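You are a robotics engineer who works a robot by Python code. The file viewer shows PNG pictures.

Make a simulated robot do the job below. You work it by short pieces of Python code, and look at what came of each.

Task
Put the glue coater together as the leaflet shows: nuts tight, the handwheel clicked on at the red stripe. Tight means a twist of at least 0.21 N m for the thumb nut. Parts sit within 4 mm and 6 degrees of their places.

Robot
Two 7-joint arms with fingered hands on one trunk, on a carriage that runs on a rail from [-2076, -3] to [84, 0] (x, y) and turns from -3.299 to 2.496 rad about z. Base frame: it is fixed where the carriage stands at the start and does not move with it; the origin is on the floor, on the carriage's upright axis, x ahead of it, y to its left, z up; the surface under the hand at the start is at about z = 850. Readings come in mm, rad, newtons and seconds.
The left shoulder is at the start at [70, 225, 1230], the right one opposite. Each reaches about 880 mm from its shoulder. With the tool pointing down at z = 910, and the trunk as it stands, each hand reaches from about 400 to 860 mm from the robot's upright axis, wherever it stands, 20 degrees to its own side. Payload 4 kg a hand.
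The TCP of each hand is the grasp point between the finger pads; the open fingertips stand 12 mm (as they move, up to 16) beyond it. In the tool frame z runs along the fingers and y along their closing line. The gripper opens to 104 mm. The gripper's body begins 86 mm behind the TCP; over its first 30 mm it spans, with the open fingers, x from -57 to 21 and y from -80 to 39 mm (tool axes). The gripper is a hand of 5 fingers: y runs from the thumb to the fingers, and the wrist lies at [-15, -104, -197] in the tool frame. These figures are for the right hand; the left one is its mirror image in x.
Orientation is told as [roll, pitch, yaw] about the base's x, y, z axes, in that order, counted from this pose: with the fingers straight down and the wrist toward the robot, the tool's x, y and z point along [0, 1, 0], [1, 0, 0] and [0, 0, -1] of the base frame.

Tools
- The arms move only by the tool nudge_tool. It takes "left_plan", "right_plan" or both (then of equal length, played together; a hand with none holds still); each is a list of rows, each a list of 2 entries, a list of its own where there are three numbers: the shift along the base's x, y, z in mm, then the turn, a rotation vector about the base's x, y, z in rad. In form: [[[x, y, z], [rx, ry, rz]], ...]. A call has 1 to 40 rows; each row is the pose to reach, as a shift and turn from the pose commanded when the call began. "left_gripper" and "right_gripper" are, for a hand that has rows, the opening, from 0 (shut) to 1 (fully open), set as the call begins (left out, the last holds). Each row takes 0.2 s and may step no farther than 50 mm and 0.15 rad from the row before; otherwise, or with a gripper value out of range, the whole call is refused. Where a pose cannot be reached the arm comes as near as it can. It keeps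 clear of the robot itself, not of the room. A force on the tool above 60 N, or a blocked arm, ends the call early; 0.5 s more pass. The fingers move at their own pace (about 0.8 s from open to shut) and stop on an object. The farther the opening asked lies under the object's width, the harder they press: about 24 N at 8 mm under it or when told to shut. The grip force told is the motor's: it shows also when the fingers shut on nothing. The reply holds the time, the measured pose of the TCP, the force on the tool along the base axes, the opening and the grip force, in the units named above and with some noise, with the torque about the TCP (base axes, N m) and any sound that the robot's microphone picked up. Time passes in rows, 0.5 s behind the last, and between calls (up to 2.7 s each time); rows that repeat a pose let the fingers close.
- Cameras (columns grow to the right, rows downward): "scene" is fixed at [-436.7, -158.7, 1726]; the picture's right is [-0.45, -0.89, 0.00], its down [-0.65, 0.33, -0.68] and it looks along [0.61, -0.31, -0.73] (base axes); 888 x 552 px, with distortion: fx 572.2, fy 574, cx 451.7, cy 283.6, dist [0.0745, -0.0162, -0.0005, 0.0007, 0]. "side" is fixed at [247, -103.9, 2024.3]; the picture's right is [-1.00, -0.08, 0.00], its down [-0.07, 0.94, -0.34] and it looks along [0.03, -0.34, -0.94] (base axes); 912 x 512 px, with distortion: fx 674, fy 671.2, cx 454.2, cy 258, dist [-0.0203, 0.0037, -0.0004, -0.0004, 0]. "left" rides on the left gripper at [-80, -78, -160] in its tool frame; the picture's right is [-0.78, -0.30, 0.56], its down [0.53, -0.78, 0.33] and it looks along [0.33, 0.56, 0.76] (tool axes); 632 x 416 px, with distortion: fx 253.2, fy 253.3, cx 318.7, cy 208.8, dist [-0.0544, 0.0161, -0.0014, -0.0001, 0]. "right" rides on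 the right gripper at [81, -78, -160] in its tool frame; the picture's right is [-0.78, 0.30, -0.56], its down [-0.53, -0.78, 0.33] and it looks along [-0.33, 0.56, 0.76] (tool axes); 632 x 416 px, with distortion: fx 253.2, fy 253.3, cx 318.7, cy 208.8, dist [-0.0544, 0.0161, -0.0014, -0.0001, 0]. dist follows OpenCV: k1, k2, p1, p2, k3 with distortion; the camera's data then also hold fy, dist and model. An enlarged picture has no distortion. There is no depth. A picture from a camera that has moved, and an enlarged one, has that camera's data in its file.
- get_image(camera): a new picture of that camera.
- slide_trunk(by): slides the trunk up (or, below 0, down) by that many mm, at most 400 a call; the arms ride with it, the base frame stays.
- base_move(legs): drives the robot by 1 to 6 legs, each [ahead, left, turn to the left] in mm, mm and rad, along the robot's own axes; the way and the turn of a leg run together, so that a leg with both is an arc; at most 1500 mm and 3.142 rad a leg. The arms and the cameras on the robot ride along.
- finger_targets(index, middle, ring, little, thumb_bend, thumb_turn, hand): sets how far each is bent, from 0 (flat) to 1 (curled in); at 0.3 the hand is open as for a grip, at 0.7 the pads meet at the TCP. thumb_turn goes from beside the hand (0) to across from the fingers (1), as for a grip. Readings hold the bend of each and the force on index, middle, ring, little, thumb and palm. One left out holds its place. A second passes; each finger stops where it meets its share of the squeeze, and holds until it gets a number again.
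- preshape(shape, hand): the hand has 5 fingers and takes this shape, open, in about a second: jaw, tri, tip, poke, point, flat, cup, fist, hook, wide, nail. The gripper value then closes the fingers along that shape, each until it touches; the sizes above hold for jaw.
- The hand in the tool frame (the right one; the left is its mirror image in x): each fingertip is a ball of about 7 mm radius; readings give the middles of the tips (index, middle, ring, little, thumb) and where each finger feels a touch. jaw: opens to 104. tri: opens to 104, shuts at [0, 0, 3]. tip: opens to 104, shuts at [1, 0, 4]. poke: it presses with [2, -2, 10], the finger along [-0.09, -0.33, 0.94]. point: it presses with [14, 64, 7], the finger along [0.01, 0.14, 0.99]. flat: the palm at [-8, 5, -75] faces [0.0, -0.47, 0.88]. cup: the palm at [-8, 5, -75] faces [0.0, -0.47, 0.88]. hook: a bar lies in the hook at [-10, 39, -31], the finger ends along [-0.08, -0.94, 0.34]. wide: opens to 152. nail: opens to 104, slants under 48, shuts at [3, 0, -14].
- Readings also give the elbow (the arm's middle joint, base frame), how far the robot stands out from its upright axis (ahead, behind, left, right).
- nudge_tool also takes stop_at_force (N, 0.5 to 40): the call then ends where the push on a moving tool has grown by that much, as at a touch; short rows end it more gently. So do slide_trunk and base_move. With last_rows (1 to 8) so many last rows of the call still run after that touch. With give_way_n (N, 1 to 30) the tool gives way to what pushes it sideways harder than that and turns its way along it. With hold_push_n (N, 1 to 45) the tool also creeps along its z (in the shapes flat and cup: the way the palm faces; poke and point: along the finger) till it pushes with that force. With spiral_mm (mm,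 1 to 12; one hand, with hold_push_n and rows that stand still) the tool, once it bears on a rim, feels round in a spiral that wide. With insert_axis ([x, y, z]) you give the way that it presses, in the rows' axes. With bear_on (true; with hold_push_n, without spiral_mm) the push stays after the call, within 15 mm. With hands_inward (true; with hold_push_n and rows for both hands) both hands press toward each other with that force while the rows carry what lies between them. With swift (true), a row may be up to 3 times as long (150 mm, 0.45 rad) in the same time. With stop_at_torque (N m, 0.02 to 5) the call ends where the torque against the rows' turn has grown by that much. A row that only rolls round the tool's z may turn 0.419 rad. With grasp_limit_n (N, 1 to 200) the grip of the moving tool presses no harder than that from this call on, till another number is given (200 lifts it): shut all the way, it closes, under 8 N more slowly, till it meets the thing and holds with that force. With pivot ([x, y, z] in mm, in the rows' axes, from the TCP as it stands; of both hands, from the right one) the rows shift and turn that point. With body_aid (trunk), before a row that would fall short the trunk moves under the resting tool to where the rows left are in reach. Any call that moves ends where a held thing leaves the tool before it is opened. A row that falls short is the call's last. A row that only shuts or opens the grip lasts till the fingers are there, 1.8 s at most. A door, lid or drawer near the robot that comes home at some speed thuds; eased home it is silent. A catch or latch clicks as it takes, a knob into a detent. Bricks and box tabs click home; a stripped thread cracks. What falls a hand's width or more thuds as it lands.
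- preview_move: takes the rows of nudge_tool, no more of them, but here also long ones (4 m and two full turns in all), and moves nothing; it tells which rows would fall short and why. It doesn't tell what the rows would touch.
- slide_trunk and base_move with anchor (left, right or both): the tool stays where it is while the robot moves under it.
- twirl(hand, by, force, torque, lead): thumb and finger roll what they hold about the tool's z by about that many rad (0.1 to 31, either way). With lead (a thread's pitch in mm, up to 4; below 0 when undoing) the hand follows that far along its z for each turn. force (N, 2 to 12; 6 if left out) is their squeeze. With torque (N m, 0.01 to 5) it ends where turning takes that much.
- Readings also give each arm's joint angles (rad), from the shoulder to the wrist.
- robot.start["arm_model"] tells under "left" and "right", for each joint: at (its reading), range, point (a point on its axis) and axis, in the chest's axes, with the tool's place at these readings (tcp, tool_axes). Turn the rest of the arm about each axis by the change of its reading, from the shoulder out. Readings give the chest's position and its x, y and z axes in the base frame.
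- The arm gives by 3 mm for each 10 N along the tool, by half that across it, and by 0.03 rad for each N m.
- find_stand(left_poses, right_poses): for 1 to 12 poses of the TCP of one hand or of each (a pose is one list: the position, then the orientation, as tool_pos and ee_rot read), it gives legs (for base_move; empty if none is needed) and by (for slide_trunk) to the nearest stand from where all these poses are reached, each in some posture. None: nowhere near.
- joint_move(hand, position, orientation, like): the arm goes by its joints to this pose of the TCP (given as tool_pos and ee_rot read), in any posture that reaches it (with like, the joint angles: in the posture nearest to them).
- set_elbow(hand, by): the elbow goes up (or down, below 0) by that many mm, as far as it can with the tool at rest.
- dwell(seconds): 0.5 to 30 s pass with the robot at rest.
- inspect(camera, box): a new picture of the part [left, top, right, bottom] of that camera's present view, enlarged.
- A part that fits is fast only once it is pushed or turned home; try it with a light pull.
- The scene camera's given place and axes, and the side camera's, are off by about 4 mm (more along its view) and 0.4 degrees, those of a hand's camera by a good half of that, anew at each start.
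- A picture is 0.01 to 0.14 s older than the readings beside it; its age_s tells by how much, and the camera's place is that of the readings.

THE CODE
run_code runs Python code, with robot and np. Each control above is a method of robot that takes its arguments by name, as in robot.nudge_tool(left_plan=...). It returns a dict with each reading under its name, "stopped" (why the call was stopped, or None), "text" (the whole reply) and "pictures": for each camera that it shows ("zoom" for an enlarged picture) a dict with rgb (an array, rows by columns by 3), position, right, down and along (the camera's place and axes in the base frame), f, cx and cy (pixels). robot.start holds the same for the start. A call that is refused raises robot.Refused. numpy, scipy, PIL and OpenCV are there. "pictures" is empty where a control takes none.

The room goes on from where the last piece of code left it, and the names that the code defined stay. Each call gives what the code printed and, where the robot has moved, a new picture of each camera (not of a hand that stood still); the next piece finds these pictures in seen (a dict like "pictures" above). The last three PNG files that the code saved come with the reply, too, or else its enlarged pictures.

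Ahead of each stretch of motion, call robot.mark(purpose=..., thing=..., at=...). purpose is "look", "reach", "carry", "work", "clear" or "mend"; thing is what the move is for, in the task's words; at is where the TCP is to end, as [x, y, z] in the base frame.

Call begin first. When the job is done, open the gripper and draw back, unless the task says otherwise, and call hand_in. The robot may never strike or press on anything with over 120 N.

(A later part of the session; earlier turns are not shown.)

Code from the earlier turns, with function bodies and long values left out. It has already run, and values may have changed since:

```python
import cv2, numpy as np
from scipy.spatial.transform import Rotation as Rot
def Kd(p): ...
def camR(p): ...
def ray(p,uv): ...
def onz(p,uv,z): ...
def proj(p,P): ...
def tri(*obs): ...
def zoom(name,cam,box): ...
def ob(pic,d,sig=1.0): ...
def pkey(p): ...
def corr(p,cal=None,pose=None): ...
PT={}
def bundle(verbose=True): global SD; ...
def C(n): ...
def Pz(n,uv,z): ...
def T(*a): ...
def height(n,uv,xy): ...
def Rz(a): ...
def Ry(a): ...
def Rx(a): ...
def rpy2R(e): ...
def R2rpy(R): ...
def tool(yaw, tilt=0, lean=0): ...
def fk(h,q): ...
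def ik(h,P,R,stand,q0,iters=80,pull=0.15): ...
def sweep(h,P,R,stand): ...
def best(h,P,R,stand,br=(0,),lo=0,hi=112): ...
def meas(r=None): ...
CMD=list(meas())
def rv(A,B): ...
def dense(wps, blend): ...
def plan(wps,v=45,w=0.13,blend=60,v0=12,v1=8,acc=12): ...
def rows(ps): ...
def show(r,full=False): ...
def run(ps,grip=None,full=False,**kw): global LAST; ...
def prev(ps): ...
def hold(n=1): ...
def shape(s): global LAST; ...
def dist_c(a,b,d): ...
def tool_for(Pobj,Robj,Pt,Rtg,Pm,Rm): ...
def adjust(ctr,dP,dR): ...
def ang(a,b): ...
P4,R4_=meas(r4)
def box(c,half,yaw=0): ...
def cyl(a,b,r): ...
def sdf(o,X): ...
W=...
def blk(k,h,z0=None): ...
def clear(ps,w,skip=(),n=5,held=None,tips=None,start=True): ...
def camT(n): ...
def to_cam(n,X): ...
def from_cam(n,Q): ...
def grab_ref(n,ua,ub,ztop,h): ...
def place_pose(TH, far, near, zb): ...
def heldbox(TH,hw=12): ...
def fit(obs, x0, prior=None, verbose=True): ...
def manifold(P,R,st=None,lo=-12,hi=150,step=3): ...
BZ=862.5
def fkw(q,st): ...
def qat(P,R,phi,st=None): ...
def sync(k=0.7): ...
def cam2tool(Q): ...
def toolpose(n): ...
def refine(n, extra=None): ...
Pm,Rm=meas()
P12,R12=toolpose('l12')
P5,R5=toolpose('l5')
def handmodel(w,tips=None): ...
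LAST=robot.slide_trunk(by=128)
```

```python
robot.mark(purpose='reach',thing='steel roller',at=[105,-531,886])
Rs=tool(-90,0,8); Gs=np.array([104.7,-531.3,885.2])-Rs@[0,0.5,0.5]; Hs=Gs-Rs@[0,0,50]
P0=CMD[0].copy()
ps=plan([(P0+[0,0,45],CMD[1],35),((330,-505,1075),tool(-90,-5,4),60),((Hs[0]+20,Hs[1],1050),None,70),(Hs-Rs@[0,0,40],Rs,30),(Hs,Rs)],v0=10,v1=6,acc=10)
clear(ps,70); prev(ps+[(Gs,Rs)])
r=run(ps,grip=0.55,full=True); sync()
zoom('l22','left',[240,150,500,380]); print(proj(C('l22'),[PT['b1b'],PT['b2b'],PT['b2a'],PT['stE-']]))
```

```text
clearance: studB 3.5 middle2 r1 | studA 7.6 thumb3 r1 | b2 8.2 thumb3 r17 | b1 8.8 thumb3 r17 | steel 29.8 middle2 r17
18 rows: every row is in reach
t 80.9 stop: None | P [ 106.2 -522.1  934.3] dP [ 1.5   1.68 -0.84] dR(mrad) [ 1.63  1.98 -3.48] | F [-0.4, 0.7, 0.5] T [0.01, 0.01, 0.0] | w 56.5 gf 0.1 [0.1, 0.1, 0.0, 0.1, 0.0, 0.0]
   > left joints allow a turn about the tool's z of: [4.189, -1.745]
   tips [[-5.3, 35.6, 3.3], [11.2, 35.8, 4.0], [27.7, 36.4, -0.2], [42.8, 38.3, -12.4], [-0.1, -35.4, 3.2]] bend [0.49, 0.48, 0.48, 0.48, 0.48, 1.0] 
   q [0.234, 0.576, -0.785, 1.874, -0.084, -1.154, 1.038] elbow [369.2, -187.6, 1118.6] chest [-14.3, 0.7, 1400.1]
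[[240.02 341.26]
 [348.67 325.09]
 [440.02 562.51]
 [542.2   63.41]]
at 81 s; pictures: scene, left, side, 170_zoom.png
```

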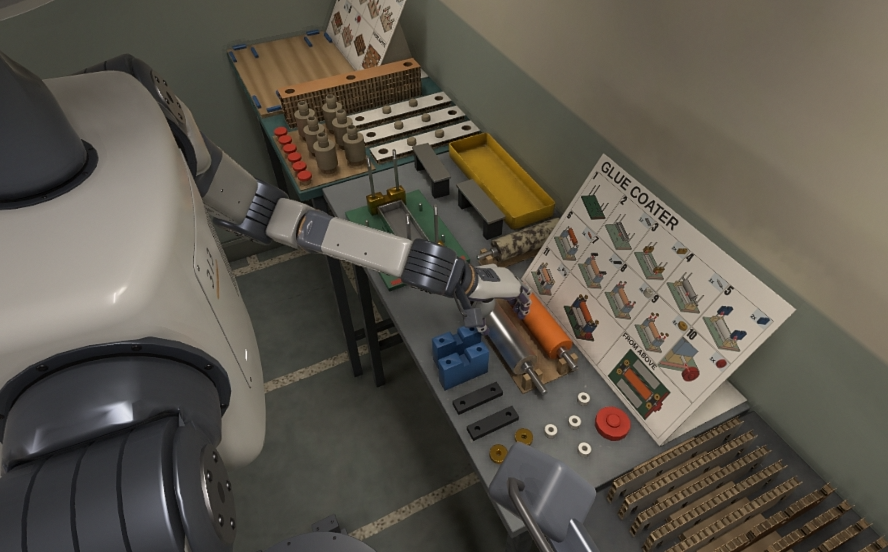

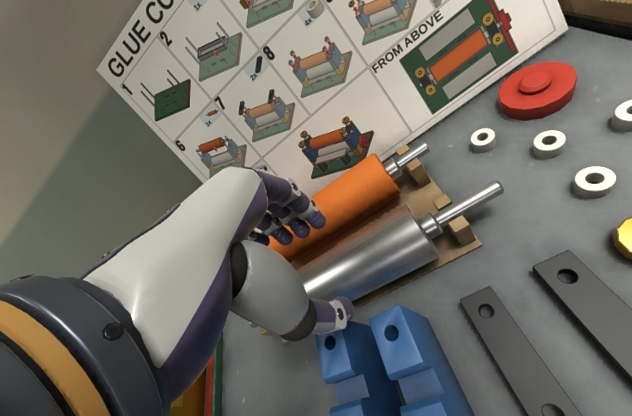

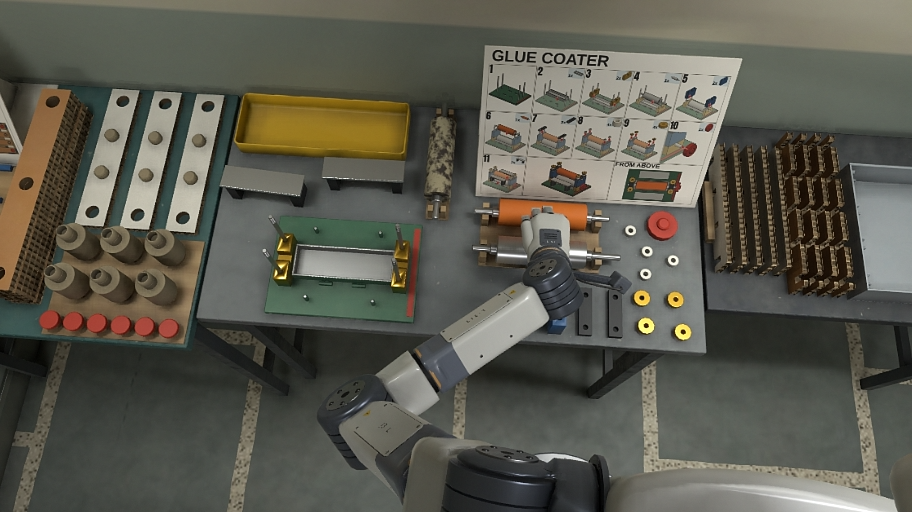

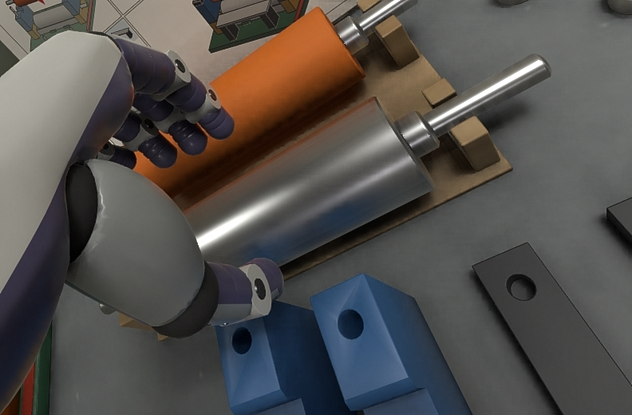

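```python
zoom('l22b','left',[405,165,515,260]); zoom('l22c','left',[485,50,600,165]); zoom('l22d','left',[370,0,540,125])
```

```text
at 81 s; pictures: 172_zoom.png, 173_zoom.png, 174_zoom.png
```

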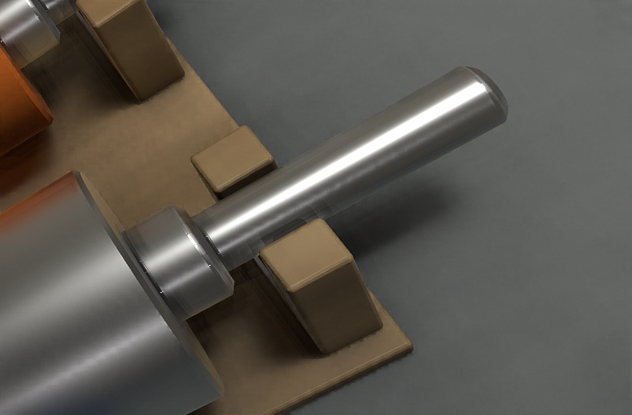

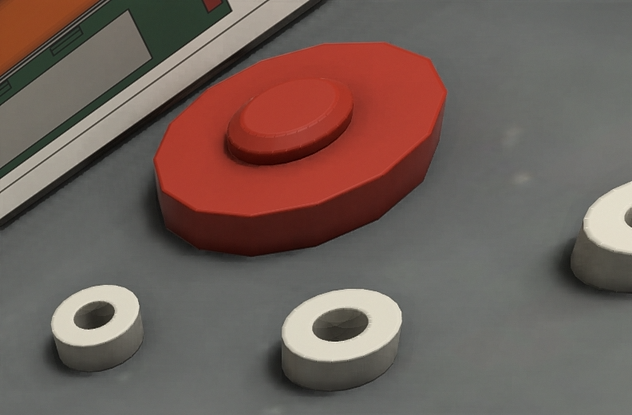

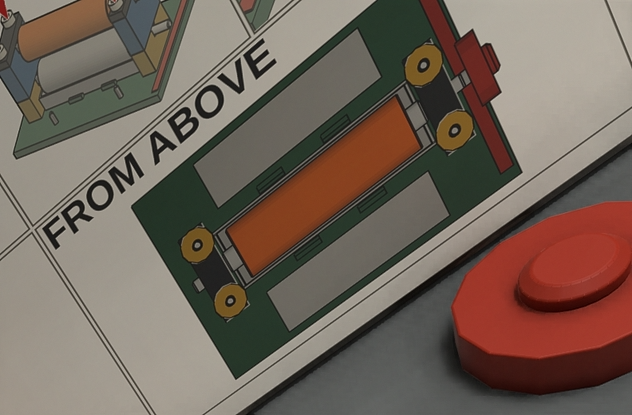

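```python
r=run(plan([(Gs+[-0.7,0,0]-Rs@[0,0,35],Rs),(Gs+[-0.7,0,0],Rs)],v=12,acc=4,v0=6,v1=4),full=True); print(r.get('left_touch'))
zoom('l23','left',[240,150,500,380]); print(proj(C('l23'),[PT['b1b'],PT['b2b'],PT['stE-']]))
```

```text
t 82.5 stop: None | P [ 103.3 -532.7  886.4] dP [-0.7  -1.96  0.77] dR(mrad) [ 1.63  1.98 -3.48] | F [-0.2, 0.3, 1.0] T [0.0, -0.02, -0.01] | w 56.5 gf 0.1 [0.1, 0.1, 0.0, 0.0, 0.1, 0.1]
   > left joints allow a turn about the tool's z of: [1.047, -1.745]
   tips [[-5.3, 35.6, 3.3], [11.2, 35.8, 4.0], [27.7, 36.4, -0.2], [42.8, 38.3, -12.4], [-0.1, -35.4, 3.2]] bend [0.49, 0.48, 0.48, 0.48, 0.48, 1.0] 
   q [0.22, 0.52, -0.798, 1.71, -0.147, -1.023, 1.066] elbow [350.8, -182.1, 1108.0] chest [-14.5, 0.5, 1400.1]
None
[[157.77 359.45]
 [286.17 341.31]
 [541.12   8.98]]
at 83 s; pictures: scene, left, side, 176_zoom.png
```

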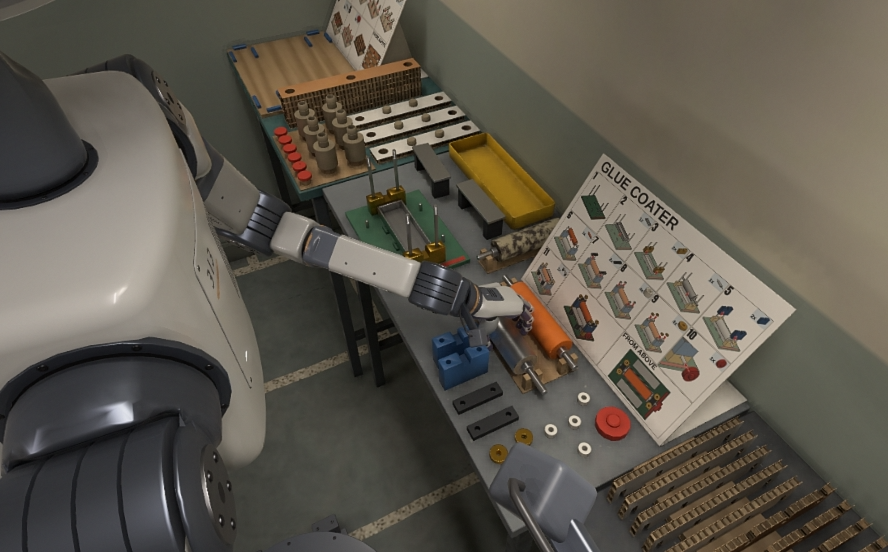

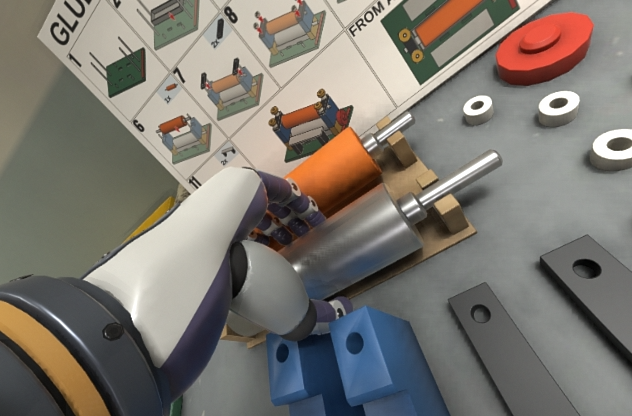

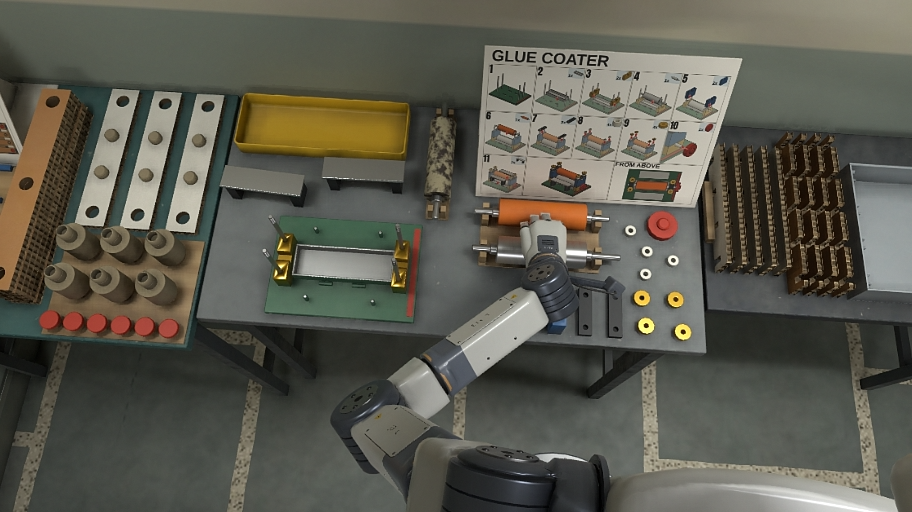

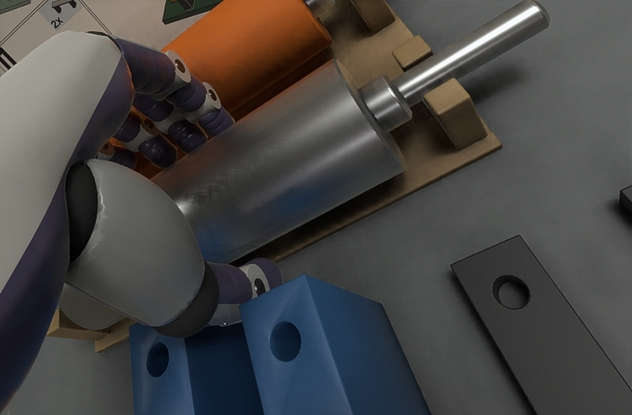

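```python
r=run([(CMD[0]+[0,0.6,-1.5],CMD[1])]*2,grip=0.33,full=True); print(r.get('left_touch'))
zoom('l24','left',[330,130,520,290])
robot.mark(purpose='carry',thing='steel roller',at=[459,-485,896])
P0=CMD[0].copy()
r=run([(P0+[0,0,d],CMD[1]) for d in (3,8,16,28,42,52,56)],full=True); print(r.get('left_touch'))
zoom('l25','left',[330,130,520,290]); zoom('s25','side',[462,195,640,300])
```

```text
t 83.4 stop: None | P [ 103.4 -530.6  885.2] dP [-0.6  -0.46  1.07] dR(mrad) [ 1.63  3.96 -3.76] | F [0.5, 1.2, 0.8] T [0.03, -0.02, -0.13] | w 43.4 gf 23.7 [11.0, 4.8, 4.1, 0.0, 20.6, 0.0]
   > left joints allow a turn about the tool's z of: [1.047, -1.745]
   tips [[-6.2, 29.4, 3.5], [11.0, 30.8, 4.0], [28.1, 31.2, 0.2], [42.0, 30.1, -12.0], [0.4, -28.0, 3.5]] bend [0.52, 0.52, 0.52, 0.54, 0.55, 1.0] 
   q [0.218, 0.52, -0.799, 1.71, -0.148, -1.021, 1.066] elbow [350.8, -182.1, 1108.0] chest [-14.4, 0.6, 1400.1]
[[-6.9, 25.9, 4.5], [10.4, 25.8, 3.1], [27.7, 25.7, 0.4], None, [0.0, -22.5, 1.8]]
t 85.3 stop: None | P [ 103.2 -530.9  941.4] dP [-0.8  -0.76  1.27] dR(mrad) [ 2.63 -1.97  6.07] | F [-0.2, 1.2, -6.3] T [0.01, 0.07, 0.04] | w 40.4 gf 18.0 [10.1, 3.6, 0.7, 0.0, 15.8, 0.0]
   > left joints allow a turn about the tool's z of: [4.189, -1.745]
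   tips [[-4.5, 29.3, 4.1], [11.1, 29.8, 4.4], [27.3, 26.2, 0.0], [42.9, 25.2, -11.6], [-1.4, -28.5, 3.0]] bend [0.53, 0.53, 0.56, 0.58, 0.55, 1.0] 
   q [0.257, 0.559, -0.78, 1.866, -0.077, -1.176, 1.025] elbow [365.3, -195.6, 1117.1] chest [-14.1, -0.2, 1401.0]
[[-6.3, 25.4, 3.6], [10.6, 25.4, 5.1], [25.8, 21.0, 2.1], None, [-1.4, -24.6, 2.8]]
at 85 s; pictures: scene, left, side, 179_zoom.png, 181_zoom.png, 182_zoom.png
```

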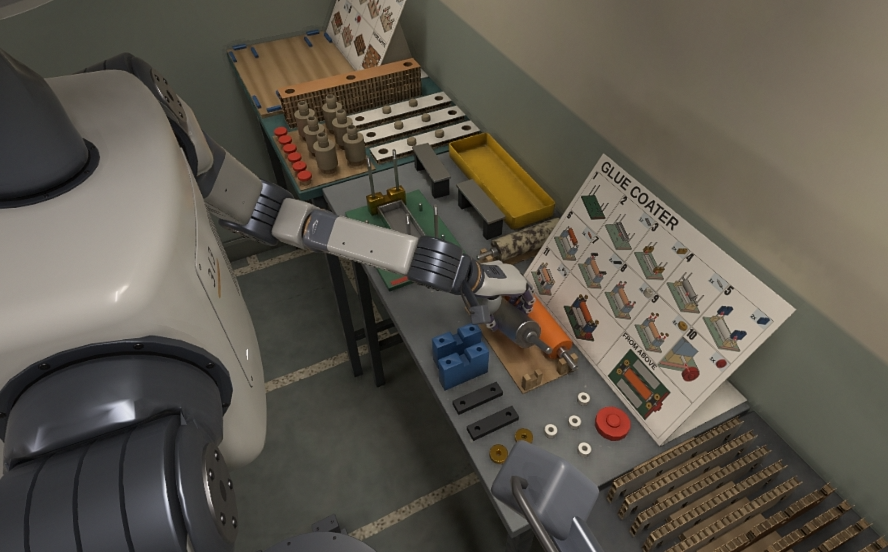

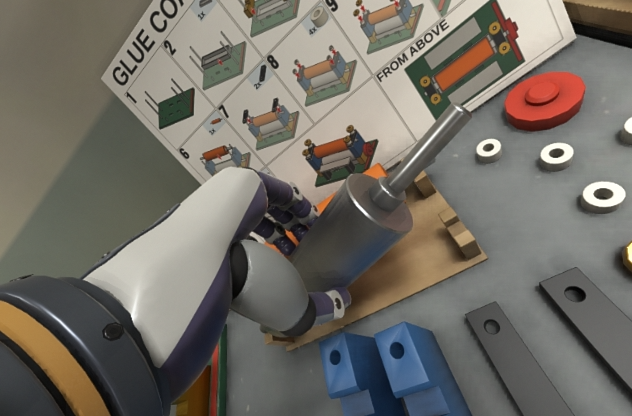

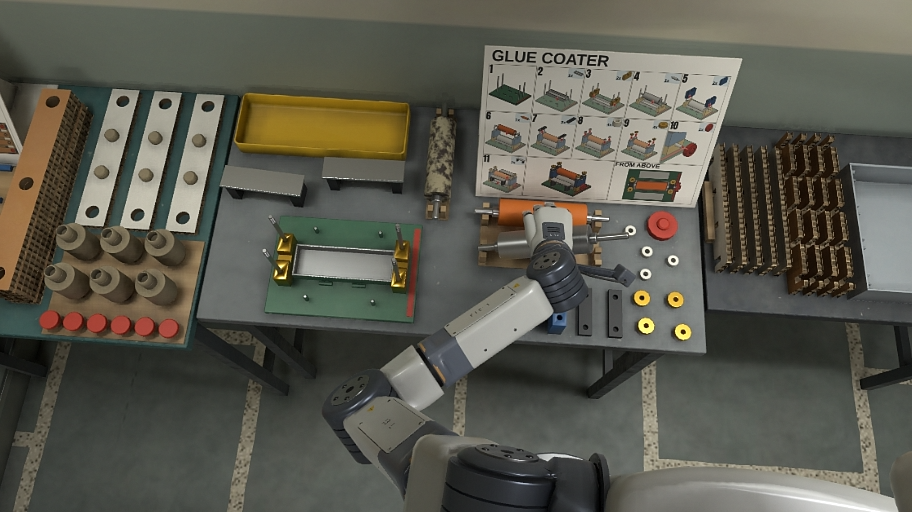

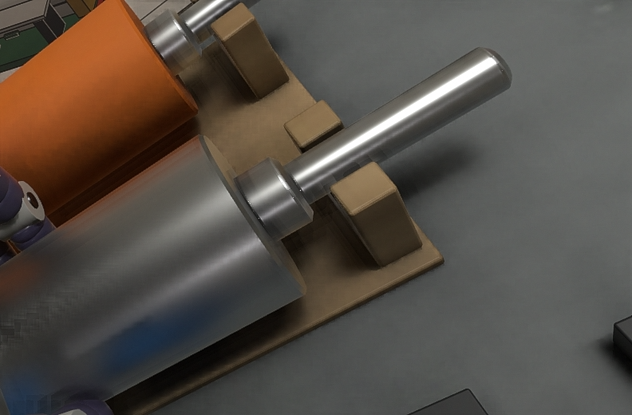

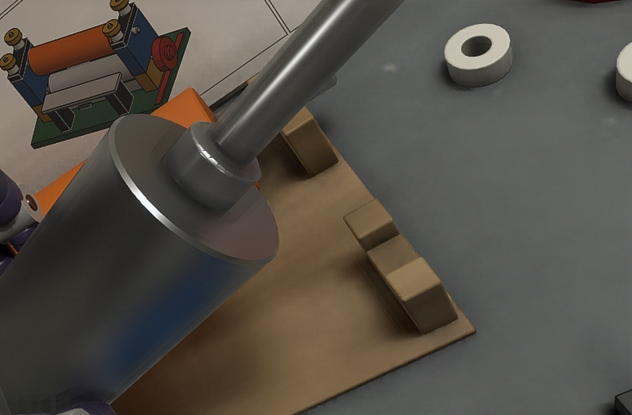

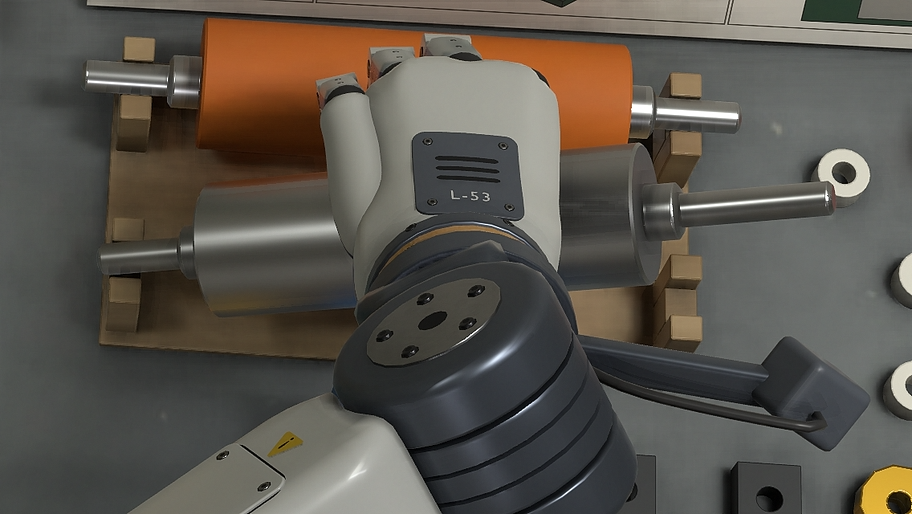

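```python
zoom('c25','scene',[450,270,610,405]); zoom('l25b','left',[380,85,500,215]); zoom('l25c','left',[215,290,335,380])
r=robot.dwell(seconds=0.5) if False else None
```

```text
at 85 s; pictures: 184_zoom.png, 185_zoom.png, 186_zoom.png
```

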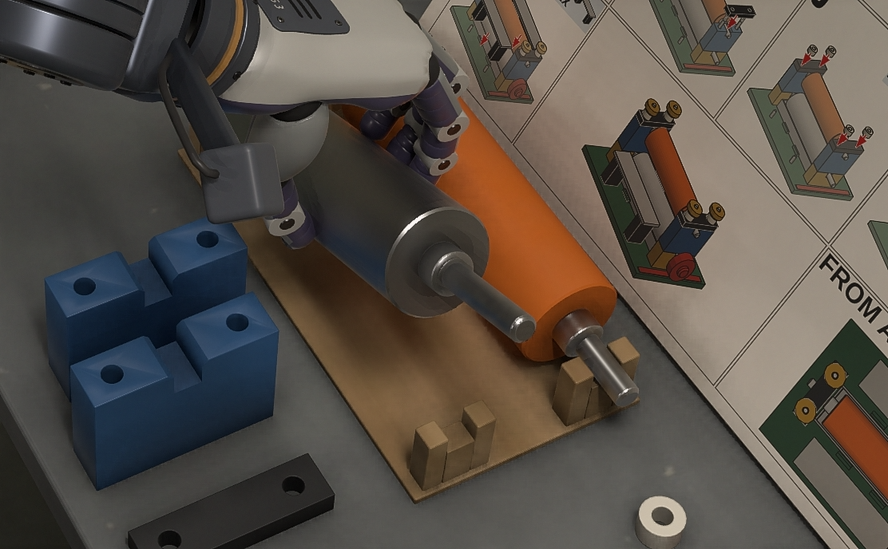

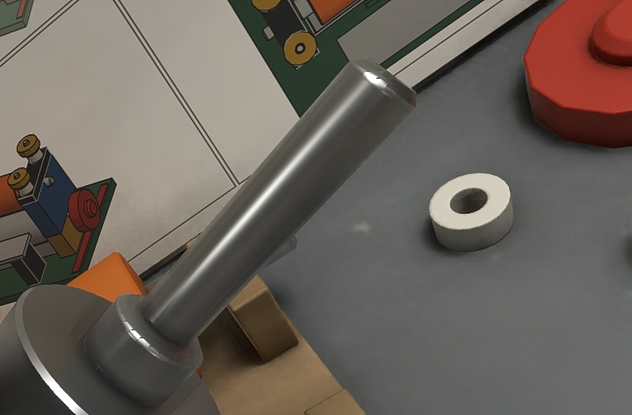

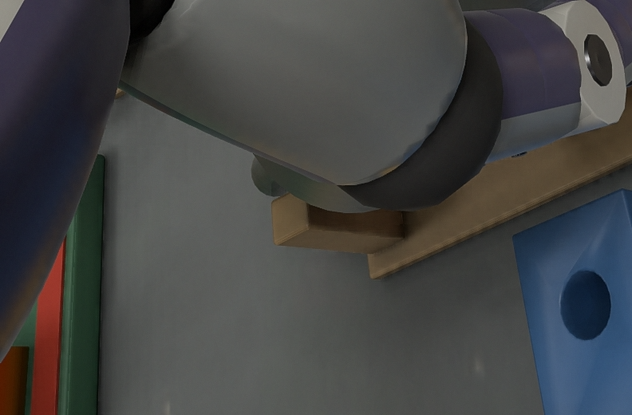

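```python
E1=T(('s25',(833,199)),('c25',(525,326)),('l25b',(389,81))); print(E1)
E0=T(('s25',(101,259)),('l25c',(262,176))); print(E0)
cl=T(('s25',(678,210)),('c25',(453,272)),('l25b',(160,322))); print(cl)
u=E0[0]-E1[0]; print(np.linalg.norm(u),np.degrees(np.arcsin(u[2]/np.linalg.norm(u))),np.degrees(np.arctan2(u[1],u[0])))
u/=np.linalg.norm(u); Pm,Rm=meas(); print('axis near TCP',E1[0]+u*((Pm-E1[0])@u),Pm,(Pm-E1[0])@u)
print('posts',[T(('s25',a),('c25',b)) for a,b in [((686,328),(430,433)),((686,267),(479,412))]])
print('blue',Pz('c25',(85,286),914.9),Pz('c25',(207,239),914.9),Pz('c25',(112,374),914.9),Pz('c25',(237,322),914.9))
print('orange',T(('s25',(740,117)),('c25',(631,397))),Pz('s25',(86,76),885))
```

```text
(array([ -17.88, -531.76,  990.7 ]), [0.4, 1.1, 0.7])
(array([ 228.07, -530.85,  886.88]), [0.4, 0.4])
(array([  29.99, -532.08,  970.4 ]), [0.7, 0.1, 0.8])
266.9699347934717 -22.885739518393745 0.21151043467045286
axis near TCP [ 102.55 -531.31  939.86] [ 103.2 -530.9  941.4] 130.7275001514832
posts [(array([  11.14, -518.12,  889.07]), [0.1, 0.1]), (array([  11.04, -542.44,  888.76]), [0.1, 0.1])]
blue [ 129.23 -412.92  914.9 ] [ 128.46 -472.31  914.9 ] [  82.44 -402.96  914.9 ] [  82.67 -462.71  914.9 ]
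orange (array([ -10.13, -606.23,  885.68]), [0.4, 0.4]) [ 238.17 -604.9   885.  ]
at 85 s; pictures: none, as the robot has not moved
```

```python
sync()
Rd=tool(-90,0,3); Pd=np.array([98.3,-530.6,885.8])
ps=plan([((102.6,-530.5,920),CMD[1],15),(Pd+[0,0,8],Rd,5),(Pd,Rd)],v=11,acc=4,v0=5,v1=3)
clear(ps,46,skip=('steel','steelS'))
for p,R in ps: print(p)
W['steel']=cyl((30.3,-531,885.2),(190.3,-531,885.2),25)
for lean in (6,9,12):
    for tilt in (0,-4):
        for dz in (-3,-5):
            R=tool(-90,tilt,lean); P=np.array([105.7,-531,885.2])-R@[0,0.5,dz]
            print(lean,tilt,dz,end=' '); clear([(P,R)],53,start=False,n=4)
```

```text
clearance: orange 2.4 middle1 r7 | b2 3.4 thumb2 r7 | b1 8.8 thumb2 r7 | orangeS 18.3 middle1 r7 | board 20.2 thumb3 r7
[ 103.24 -530.63  935.91]
[ 102.81 -530.57  927.28]
[ 101.86 -530.53  917.  ]
[ 100.43 -530.55  906.76]
[  98.82 -530.59  896.79]
[  98.3  -530.6   889.54]
[  98.3 -530.6  885.8]
6 0 -3 clearance: orange 0.1 middle1 r1 | steel 0.9 little2 r1 | b1 1.0 thumb2 r1 | b2 2.7 thumb2 r1
6 0 -5 clearance: orange -0.9 middle1 r1 | steel 0.5 little2 r1 | b1 1.0 thumb2 r1 | b2 2.5 thumb2 r1
6 -4 -3 clearance: b1 -0.8 thumb2 r1 | orange -0.2 middle1 r1 | steel -0.1 little2 r1 | b2 4.6 thumb2 r1
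6 -4 -5 clearance: b1 -1.2 thumb2 r1 | orange -1.2 middle1 r1 | steel -0.4 little2 r1 | b2 4.2 thumb2 r1
9 0 -3 clearance: steel 0.9 little2 r1 | b1 0.9 thumb2 r1 | b2 1.4 thumb2 r1 | orange 1.8 middle1 r1
9 0 -5 clearance: steel 0.5 little2 r1 | orange 0.7 middle1 r1 | b1 0.9 thumb2 r1 | b2 1.5 thumb2 r1
9 -4 -3 clearance: b1 -1.2 thumb2 r1 | steel -0.2 little2 r1 | orange 1.5 middle1 r1 | b2 3.2 thumb2 r1
9 -4 -5 clearance: b1 -1.1 thumb2 r1 | steel -0.5 little2 r1 | orange 0.3 middle1 r1 | b2 3.2 thumb2 r1
12 0 -3 clearance: b2 0.6 thumb2 r1 | b1 0.9 thumb2 r1 | steel 0.9 little2 r1 | orange 3.7 middle1 r1
12 0 -5 clearance: b2 -0.1 thumb1 r1 | steel 0.5 little2 r1 | b1 0.9 thumb2 r1 | orange 2.4 middle1 r1
12 -4 -3 clearance: b1 -1.0 thumb2 r1 | steel -0.4 little2 r1 | b2 2.4 thumb2 r1 | orange 3.3 middle1 r1
12 -4 -5 clearance: b1 -0.9 thumb2 r1 | steel -0.7 little2 r1 | orange 2.0 middle1 r1 | b2 2.1 thumb1 r1
at 85 s; pictures: none, as the robot has not moved
```

```python
robot.mark(purpose='mend',thing='steel roller',at=[98,-531,886])
r=run(ps,full=True); print(r.get('left_touch'))
zoom('l26','left',[330,130,520,290]); zoom('s26','side',[462,195,640,300]); zoom('c26','scene',[450,270,610,405])
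```

```text
t 87.2 stop: None | P [  96.1 -532.2  892.3] dP [-2.2 -1.6  6.5] dR(mrad) [-10.64   1.02  -4.26] | F [0.4, 0.9, 7.7] T [-0.01, -0.06, -0.06] | w 40.8 gf 17.9 [8.6, 3.6, 3.4, 0.1, 16.9, 0.1]
   > left joints allow a turn about the tool's z of: [3.84, -1.92]
   tips [[-6.6, 27.8, 3.4], [11.0, 29.3, 3.1], [28.5, 27.8, -0.2], [42.9, 25.2, -11.6], [0.6, -29.4, 3.7]] bend [0.54, 0.54, 0.55, 0.58, 0.55, 1.0] 
   q [0.278, 0.513, -0.813, 1.707, -0.033, -1.098, 1.012] elbow [346.6, -199.6, 1113.5] chest [-13.8, 2.7, 1401.5]
[[-6.8, 24.2, 5.3], [11.1, 22.9, 4.2], [27.9, 23.7, 0.9], None, [0.7, -24.4, 4.8]]
at 87 s; pictures: scene, left, side, 188_zoom.png, 189_zoom.png, 190_zoom.png
```

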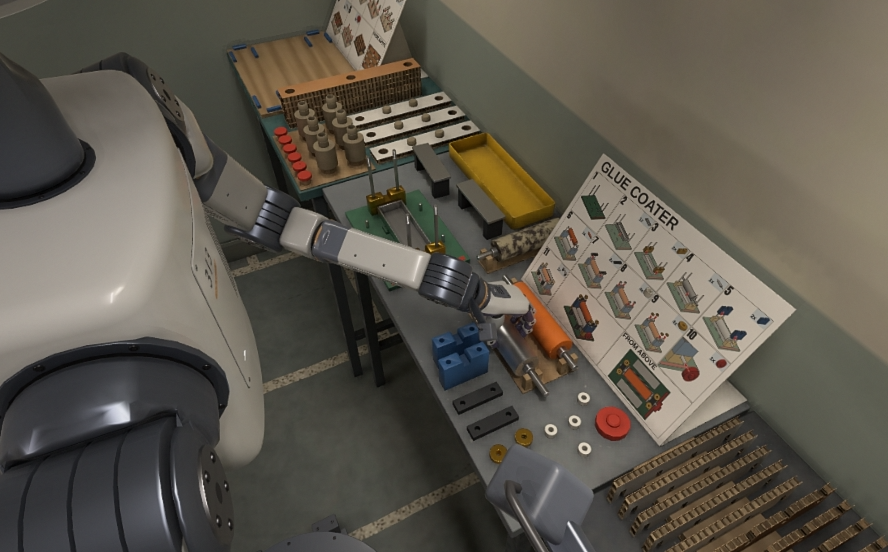

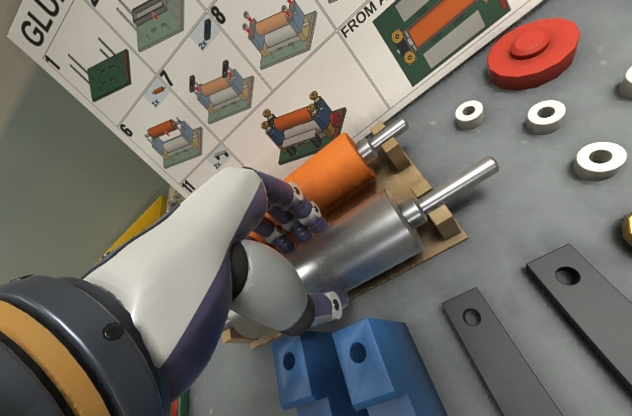

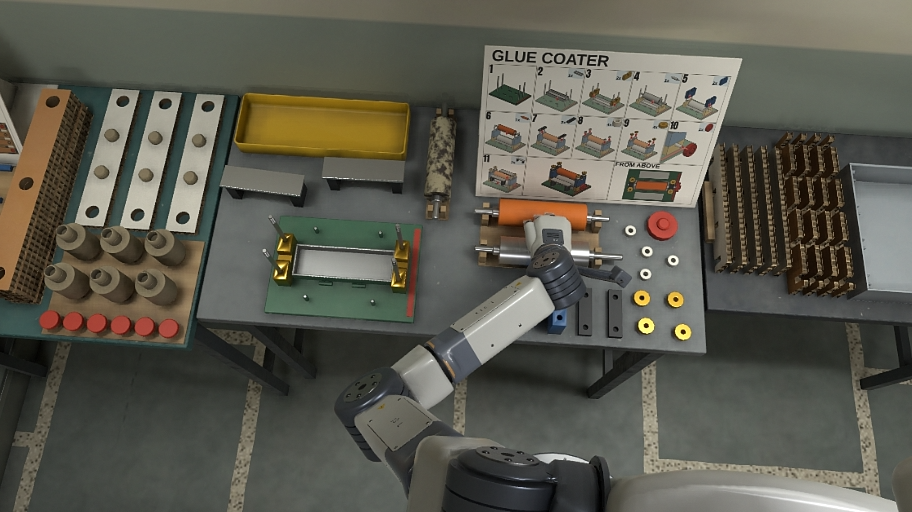

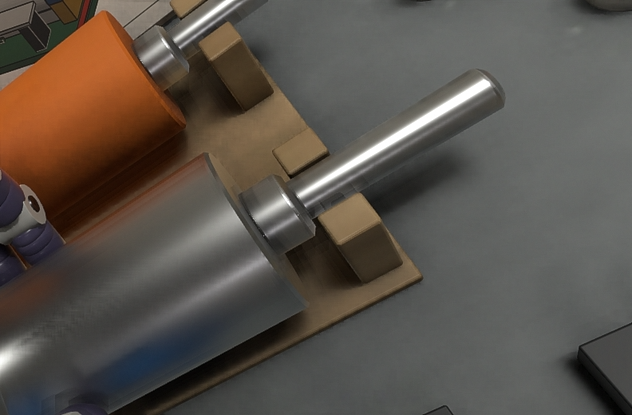

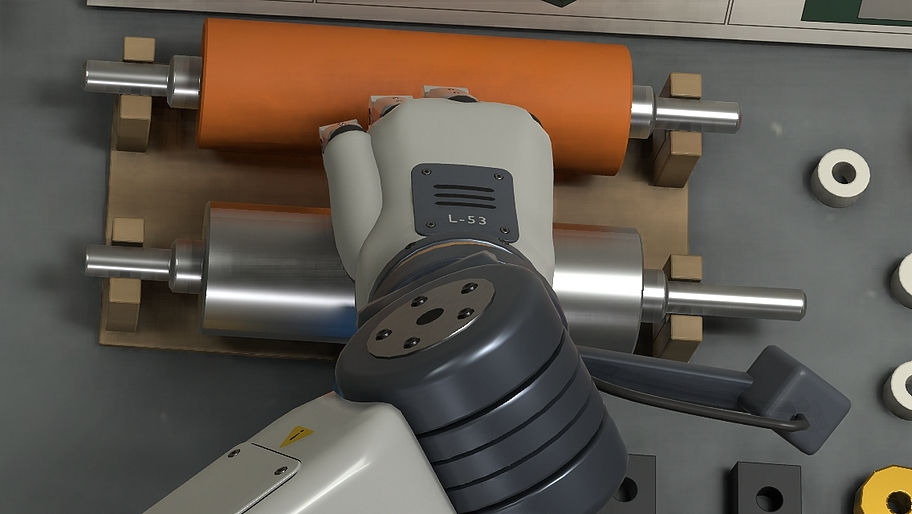

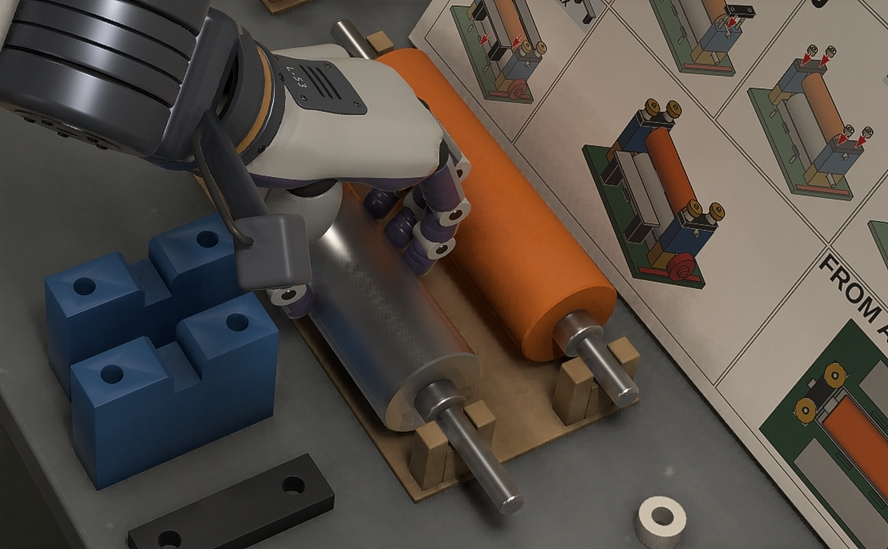

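```python
E1=T(('s26',(806,304)),('c26',(514,505)),('l26',(493,87))); E0=Pz('s26',(86,260),885.2); print(E1,E0)
CMD[0]=np.array([97.0,-531.5,889.0])
Rs=tool(-90,0,8)
P0=CMD[0].copy(); Pn=np.array([105.5,-530.0,888.0])
r=run(hold(1)+[(P0+t*(Pn-P0),Rot.from_rotvec(tt*rv(Rs,CMD[1])).as_matrix()@CMD[1]) for t,tt in ((0.3,0),(0.7,0.3),(1,0.7),(1,1))],grip=0.53,full=True); print(r.get('left_touch'))
zoom('l27','left',[240,150,500,380]); print(proj(C('l27'),[PT['b1b'],PT['b2b'],PT['p1b']]),toolpose('l27')[0])
```

```text
(array([ -33.04, -532.02,  884.95]), [1.2, 0.4, 1.2]) [ 233.63 -530.23  885.2 ]
t 90.1 stop: None | P [ 107.1 -529.3  886.5] dP [ 1.6  0.7 -1.5] dR(mrad) [-2.38 -2.96 -5.78] | F [0.4, -0.1, -0.9] T [-0.04, 0.03, 0.01] | w 55.7 gf 0.2 [0.1, 0.0, 0.1, 0.0, 0.0, 0.0]
   > left joints allow a turn about the tool's z of: [1.047, -1.745]
   tips [[-5.3, 34.7, 3.8], [10.5, 34.9, 4.3], [28.1, 35.0, 0.1], [42.7, 36.6, -11.7], [0.6, -35.8, 3.0]] bend [0.49, 0.49, 0.49, 0.49, 0.49, 1.0] 
   q [0.213, 0.531, -0.803, 1.717, -0.155, -1.019, 1.073] elbow [357.2, -182.4, 1108.4] chest [-14.2, 0.1, 1401.2]
None
[[161.03 351.21]
 [288.43 331.13]
 [515.05 283.04]] [ 105.89 -529.73  886.27]
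at 90 s; pictures: scene, left, side, 193_zoom.png
```

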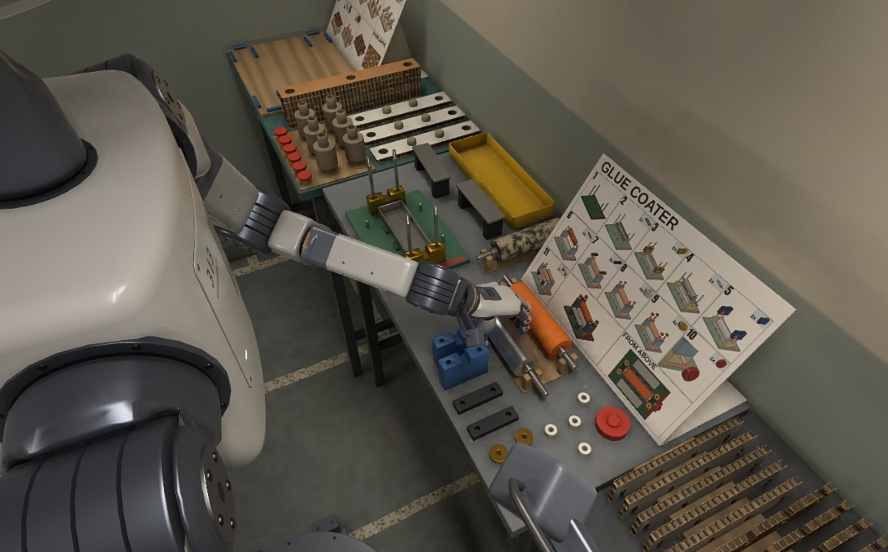

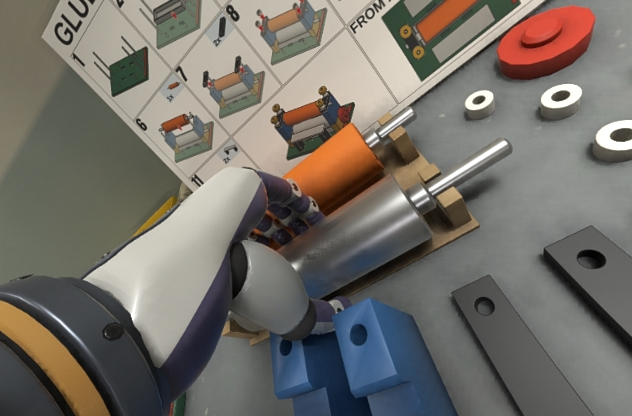

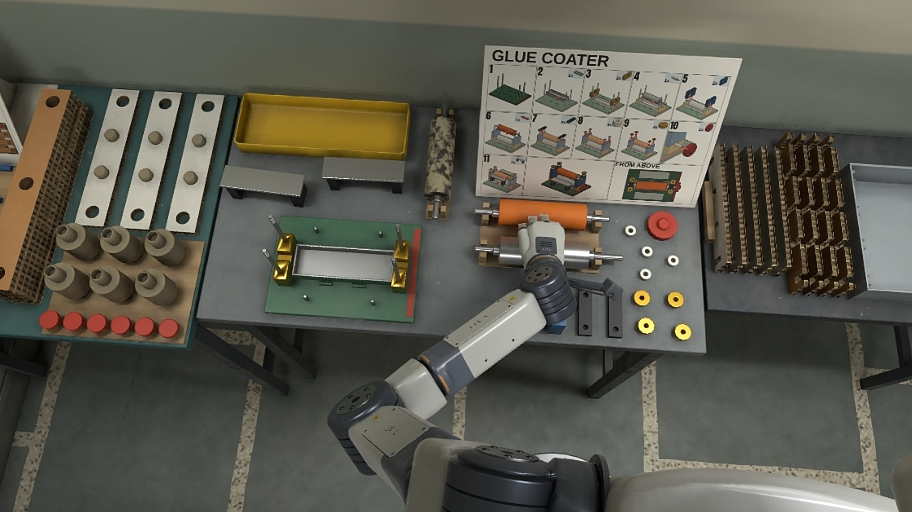

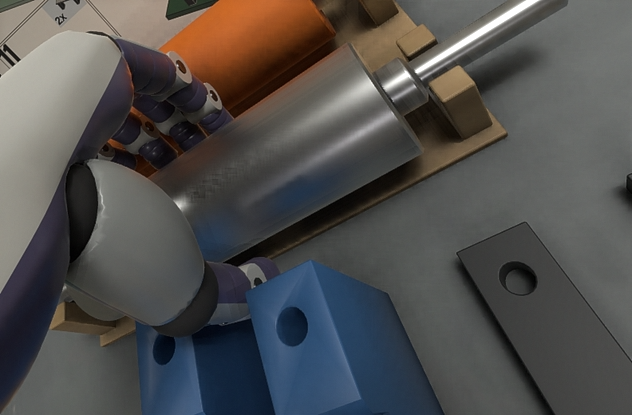

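```python
CMD[0]=np.array([106.5,-529.4,886.4])
P0=CMD[0].copy()
r=run([(P0+[-0.1,-1.0,-3],CMD[1]),(P0+[-0.3,-1.9,-6],CMD[1])]); print(r.get('left_touch'))
r=run(hold(1),grip=0.25,full=True); print(r.get('left_touch'))
zoom('l28','left',[330,110,530,290])
```

```text
t 91.0 stop: None | P [ 106.7 -531.9  880.9] dP [ 0.5 -0.6  0.5] dR(mrad) [-3.38 -0.98 -6.06] | F [0.7, 0.8, 0.6] T [-0.1, -0.03, 0.0] | w 55.2 gf 0.1 [0.0, 1.6, 0.0, 0.1, 0.1, 0.0]
   > left joints allow a turn about the tool's z of: [1.047, -1.745]
[None, [10.3, 53.9, -4.3], None, None, None]
t 92.1 stop: None | P [ 107.5 -531.6  880.3] dP [ 1.3 -0.3 -0.1] dR(mrad) [ -2.41  -5.92 -12.36] | F [-0.3, -1.7, 0.1] T [-0.03, -0.05, -0.18] | w 36.7 gf 23.9 [12.3, 7.2, 3.6, 2.0, 22.7, 0.1]
   > left_mean force: [-0.31, -1.32, 0.61]
   > right_mean force: [-0.11, 0.03, 0.13]
   > left joints allow a turn about the tool's z of: [1.047, -1.745]
   tips [[-5.4, 27.1, 3.6], [11.8, 27.4, 3.9], [27.9, 27.9, -0.3], [43.6, 26.8, -11.5], [0.1, -27.3, 2.9]] bend [0.54, 0.54, 0.54, 0.56, 0.55, 1.0] 
   q [0.216, 0.525, -0.806, 1.691, -0.159, -0.998, 1.07] elbow [354.0, -186.0, 1107.0] chest [-14.6, -1.3, 1400.3]
[[-5.5, 23.0, 4.0], [11.5, 22.4, 2.4], [26.6, 22.8, 0.2], [43.2, 23.1, -10.9], [0.4, -23.6, 2.6]]
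at 92 s; pictures: scene, left, side, 197_zoom.png
```

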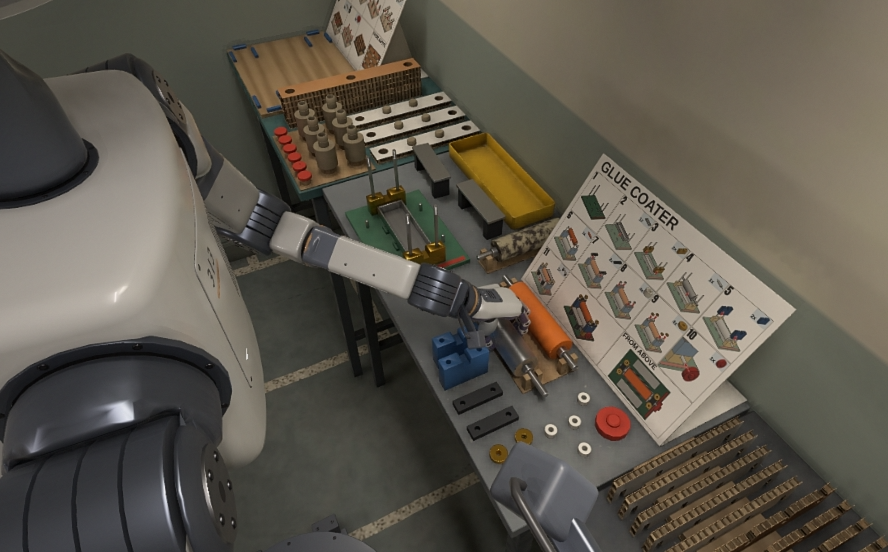

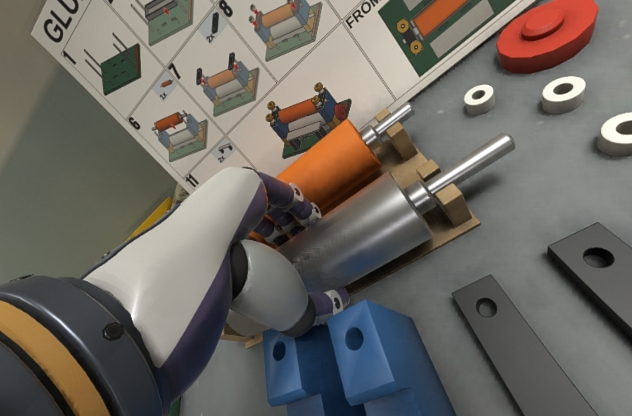

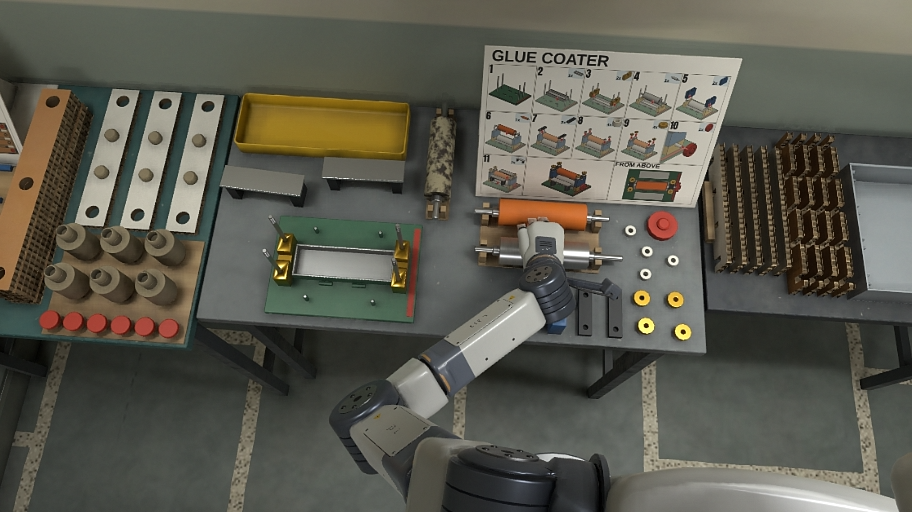

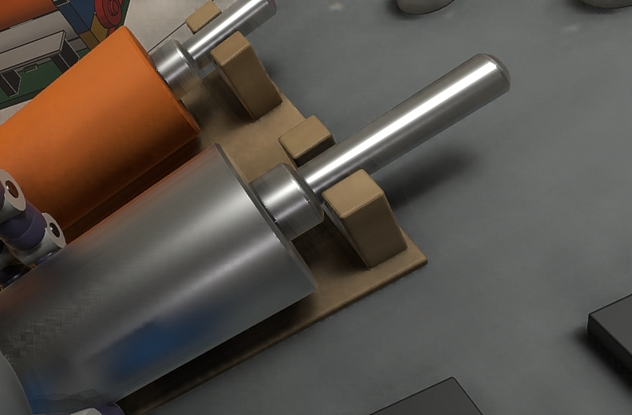

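```python
robot.mark(purpose='carry',thing='steel roller',at=[467,-485,893])
P0=CMD[0].copy()
r=run([(P0+[0,0.06*d,d],CMD[1]) for d in (3,8,15,24,33,39,42)],full=True); print(r.get('left_touch'))
zoom('l29','left',[330,110,530,290]); zoom('s29','side',[462,195,640,300])
```

```text
t 94.0 stop: None | P [ 107.7 -529.7  920.8] dP [ 1.5  -0.92 -1.6 ] dR(mrad) [ 3.63 -0.   -2.2 ] | F [0.1, -0.4, -6.9] T [0.02, 0.02, -0.03] | w 36.0 gf 23.9 [12.7, 6.4, 2.8, 0.8, 23.3, 0.0]
   > left joints allow a turn about the tool's z of: [4.189, -1.745]
   tips [[-5.4, 27.1, 3.6], [10.7, 27.0, 4.3], [27.1, 27.7, 0.6], [43.3, 26.0, -12.0], [-0.7, -29.4, 3.3]] bend [0.55, 0.55, 0.55, 0.57, 0.55, 1.0] 
   q [0.227, 0.553, -0.777, 1.82, -0.101, -1.112, 1.03] elbow [362.7, -189.0, 1116.3] chest [-15.1, -0.7, 1400.4]
[[-6.2, 23.1, 4.4], [10.6, 22.2, 2.4], [27.4, 22.3, 0.3], [42.2, 21.2, -11.2], [-1.5, -24.7, 1.8]]
at 94 s; pictures: scene, left, side, 200_zoom.png, 201_zoom.png
```

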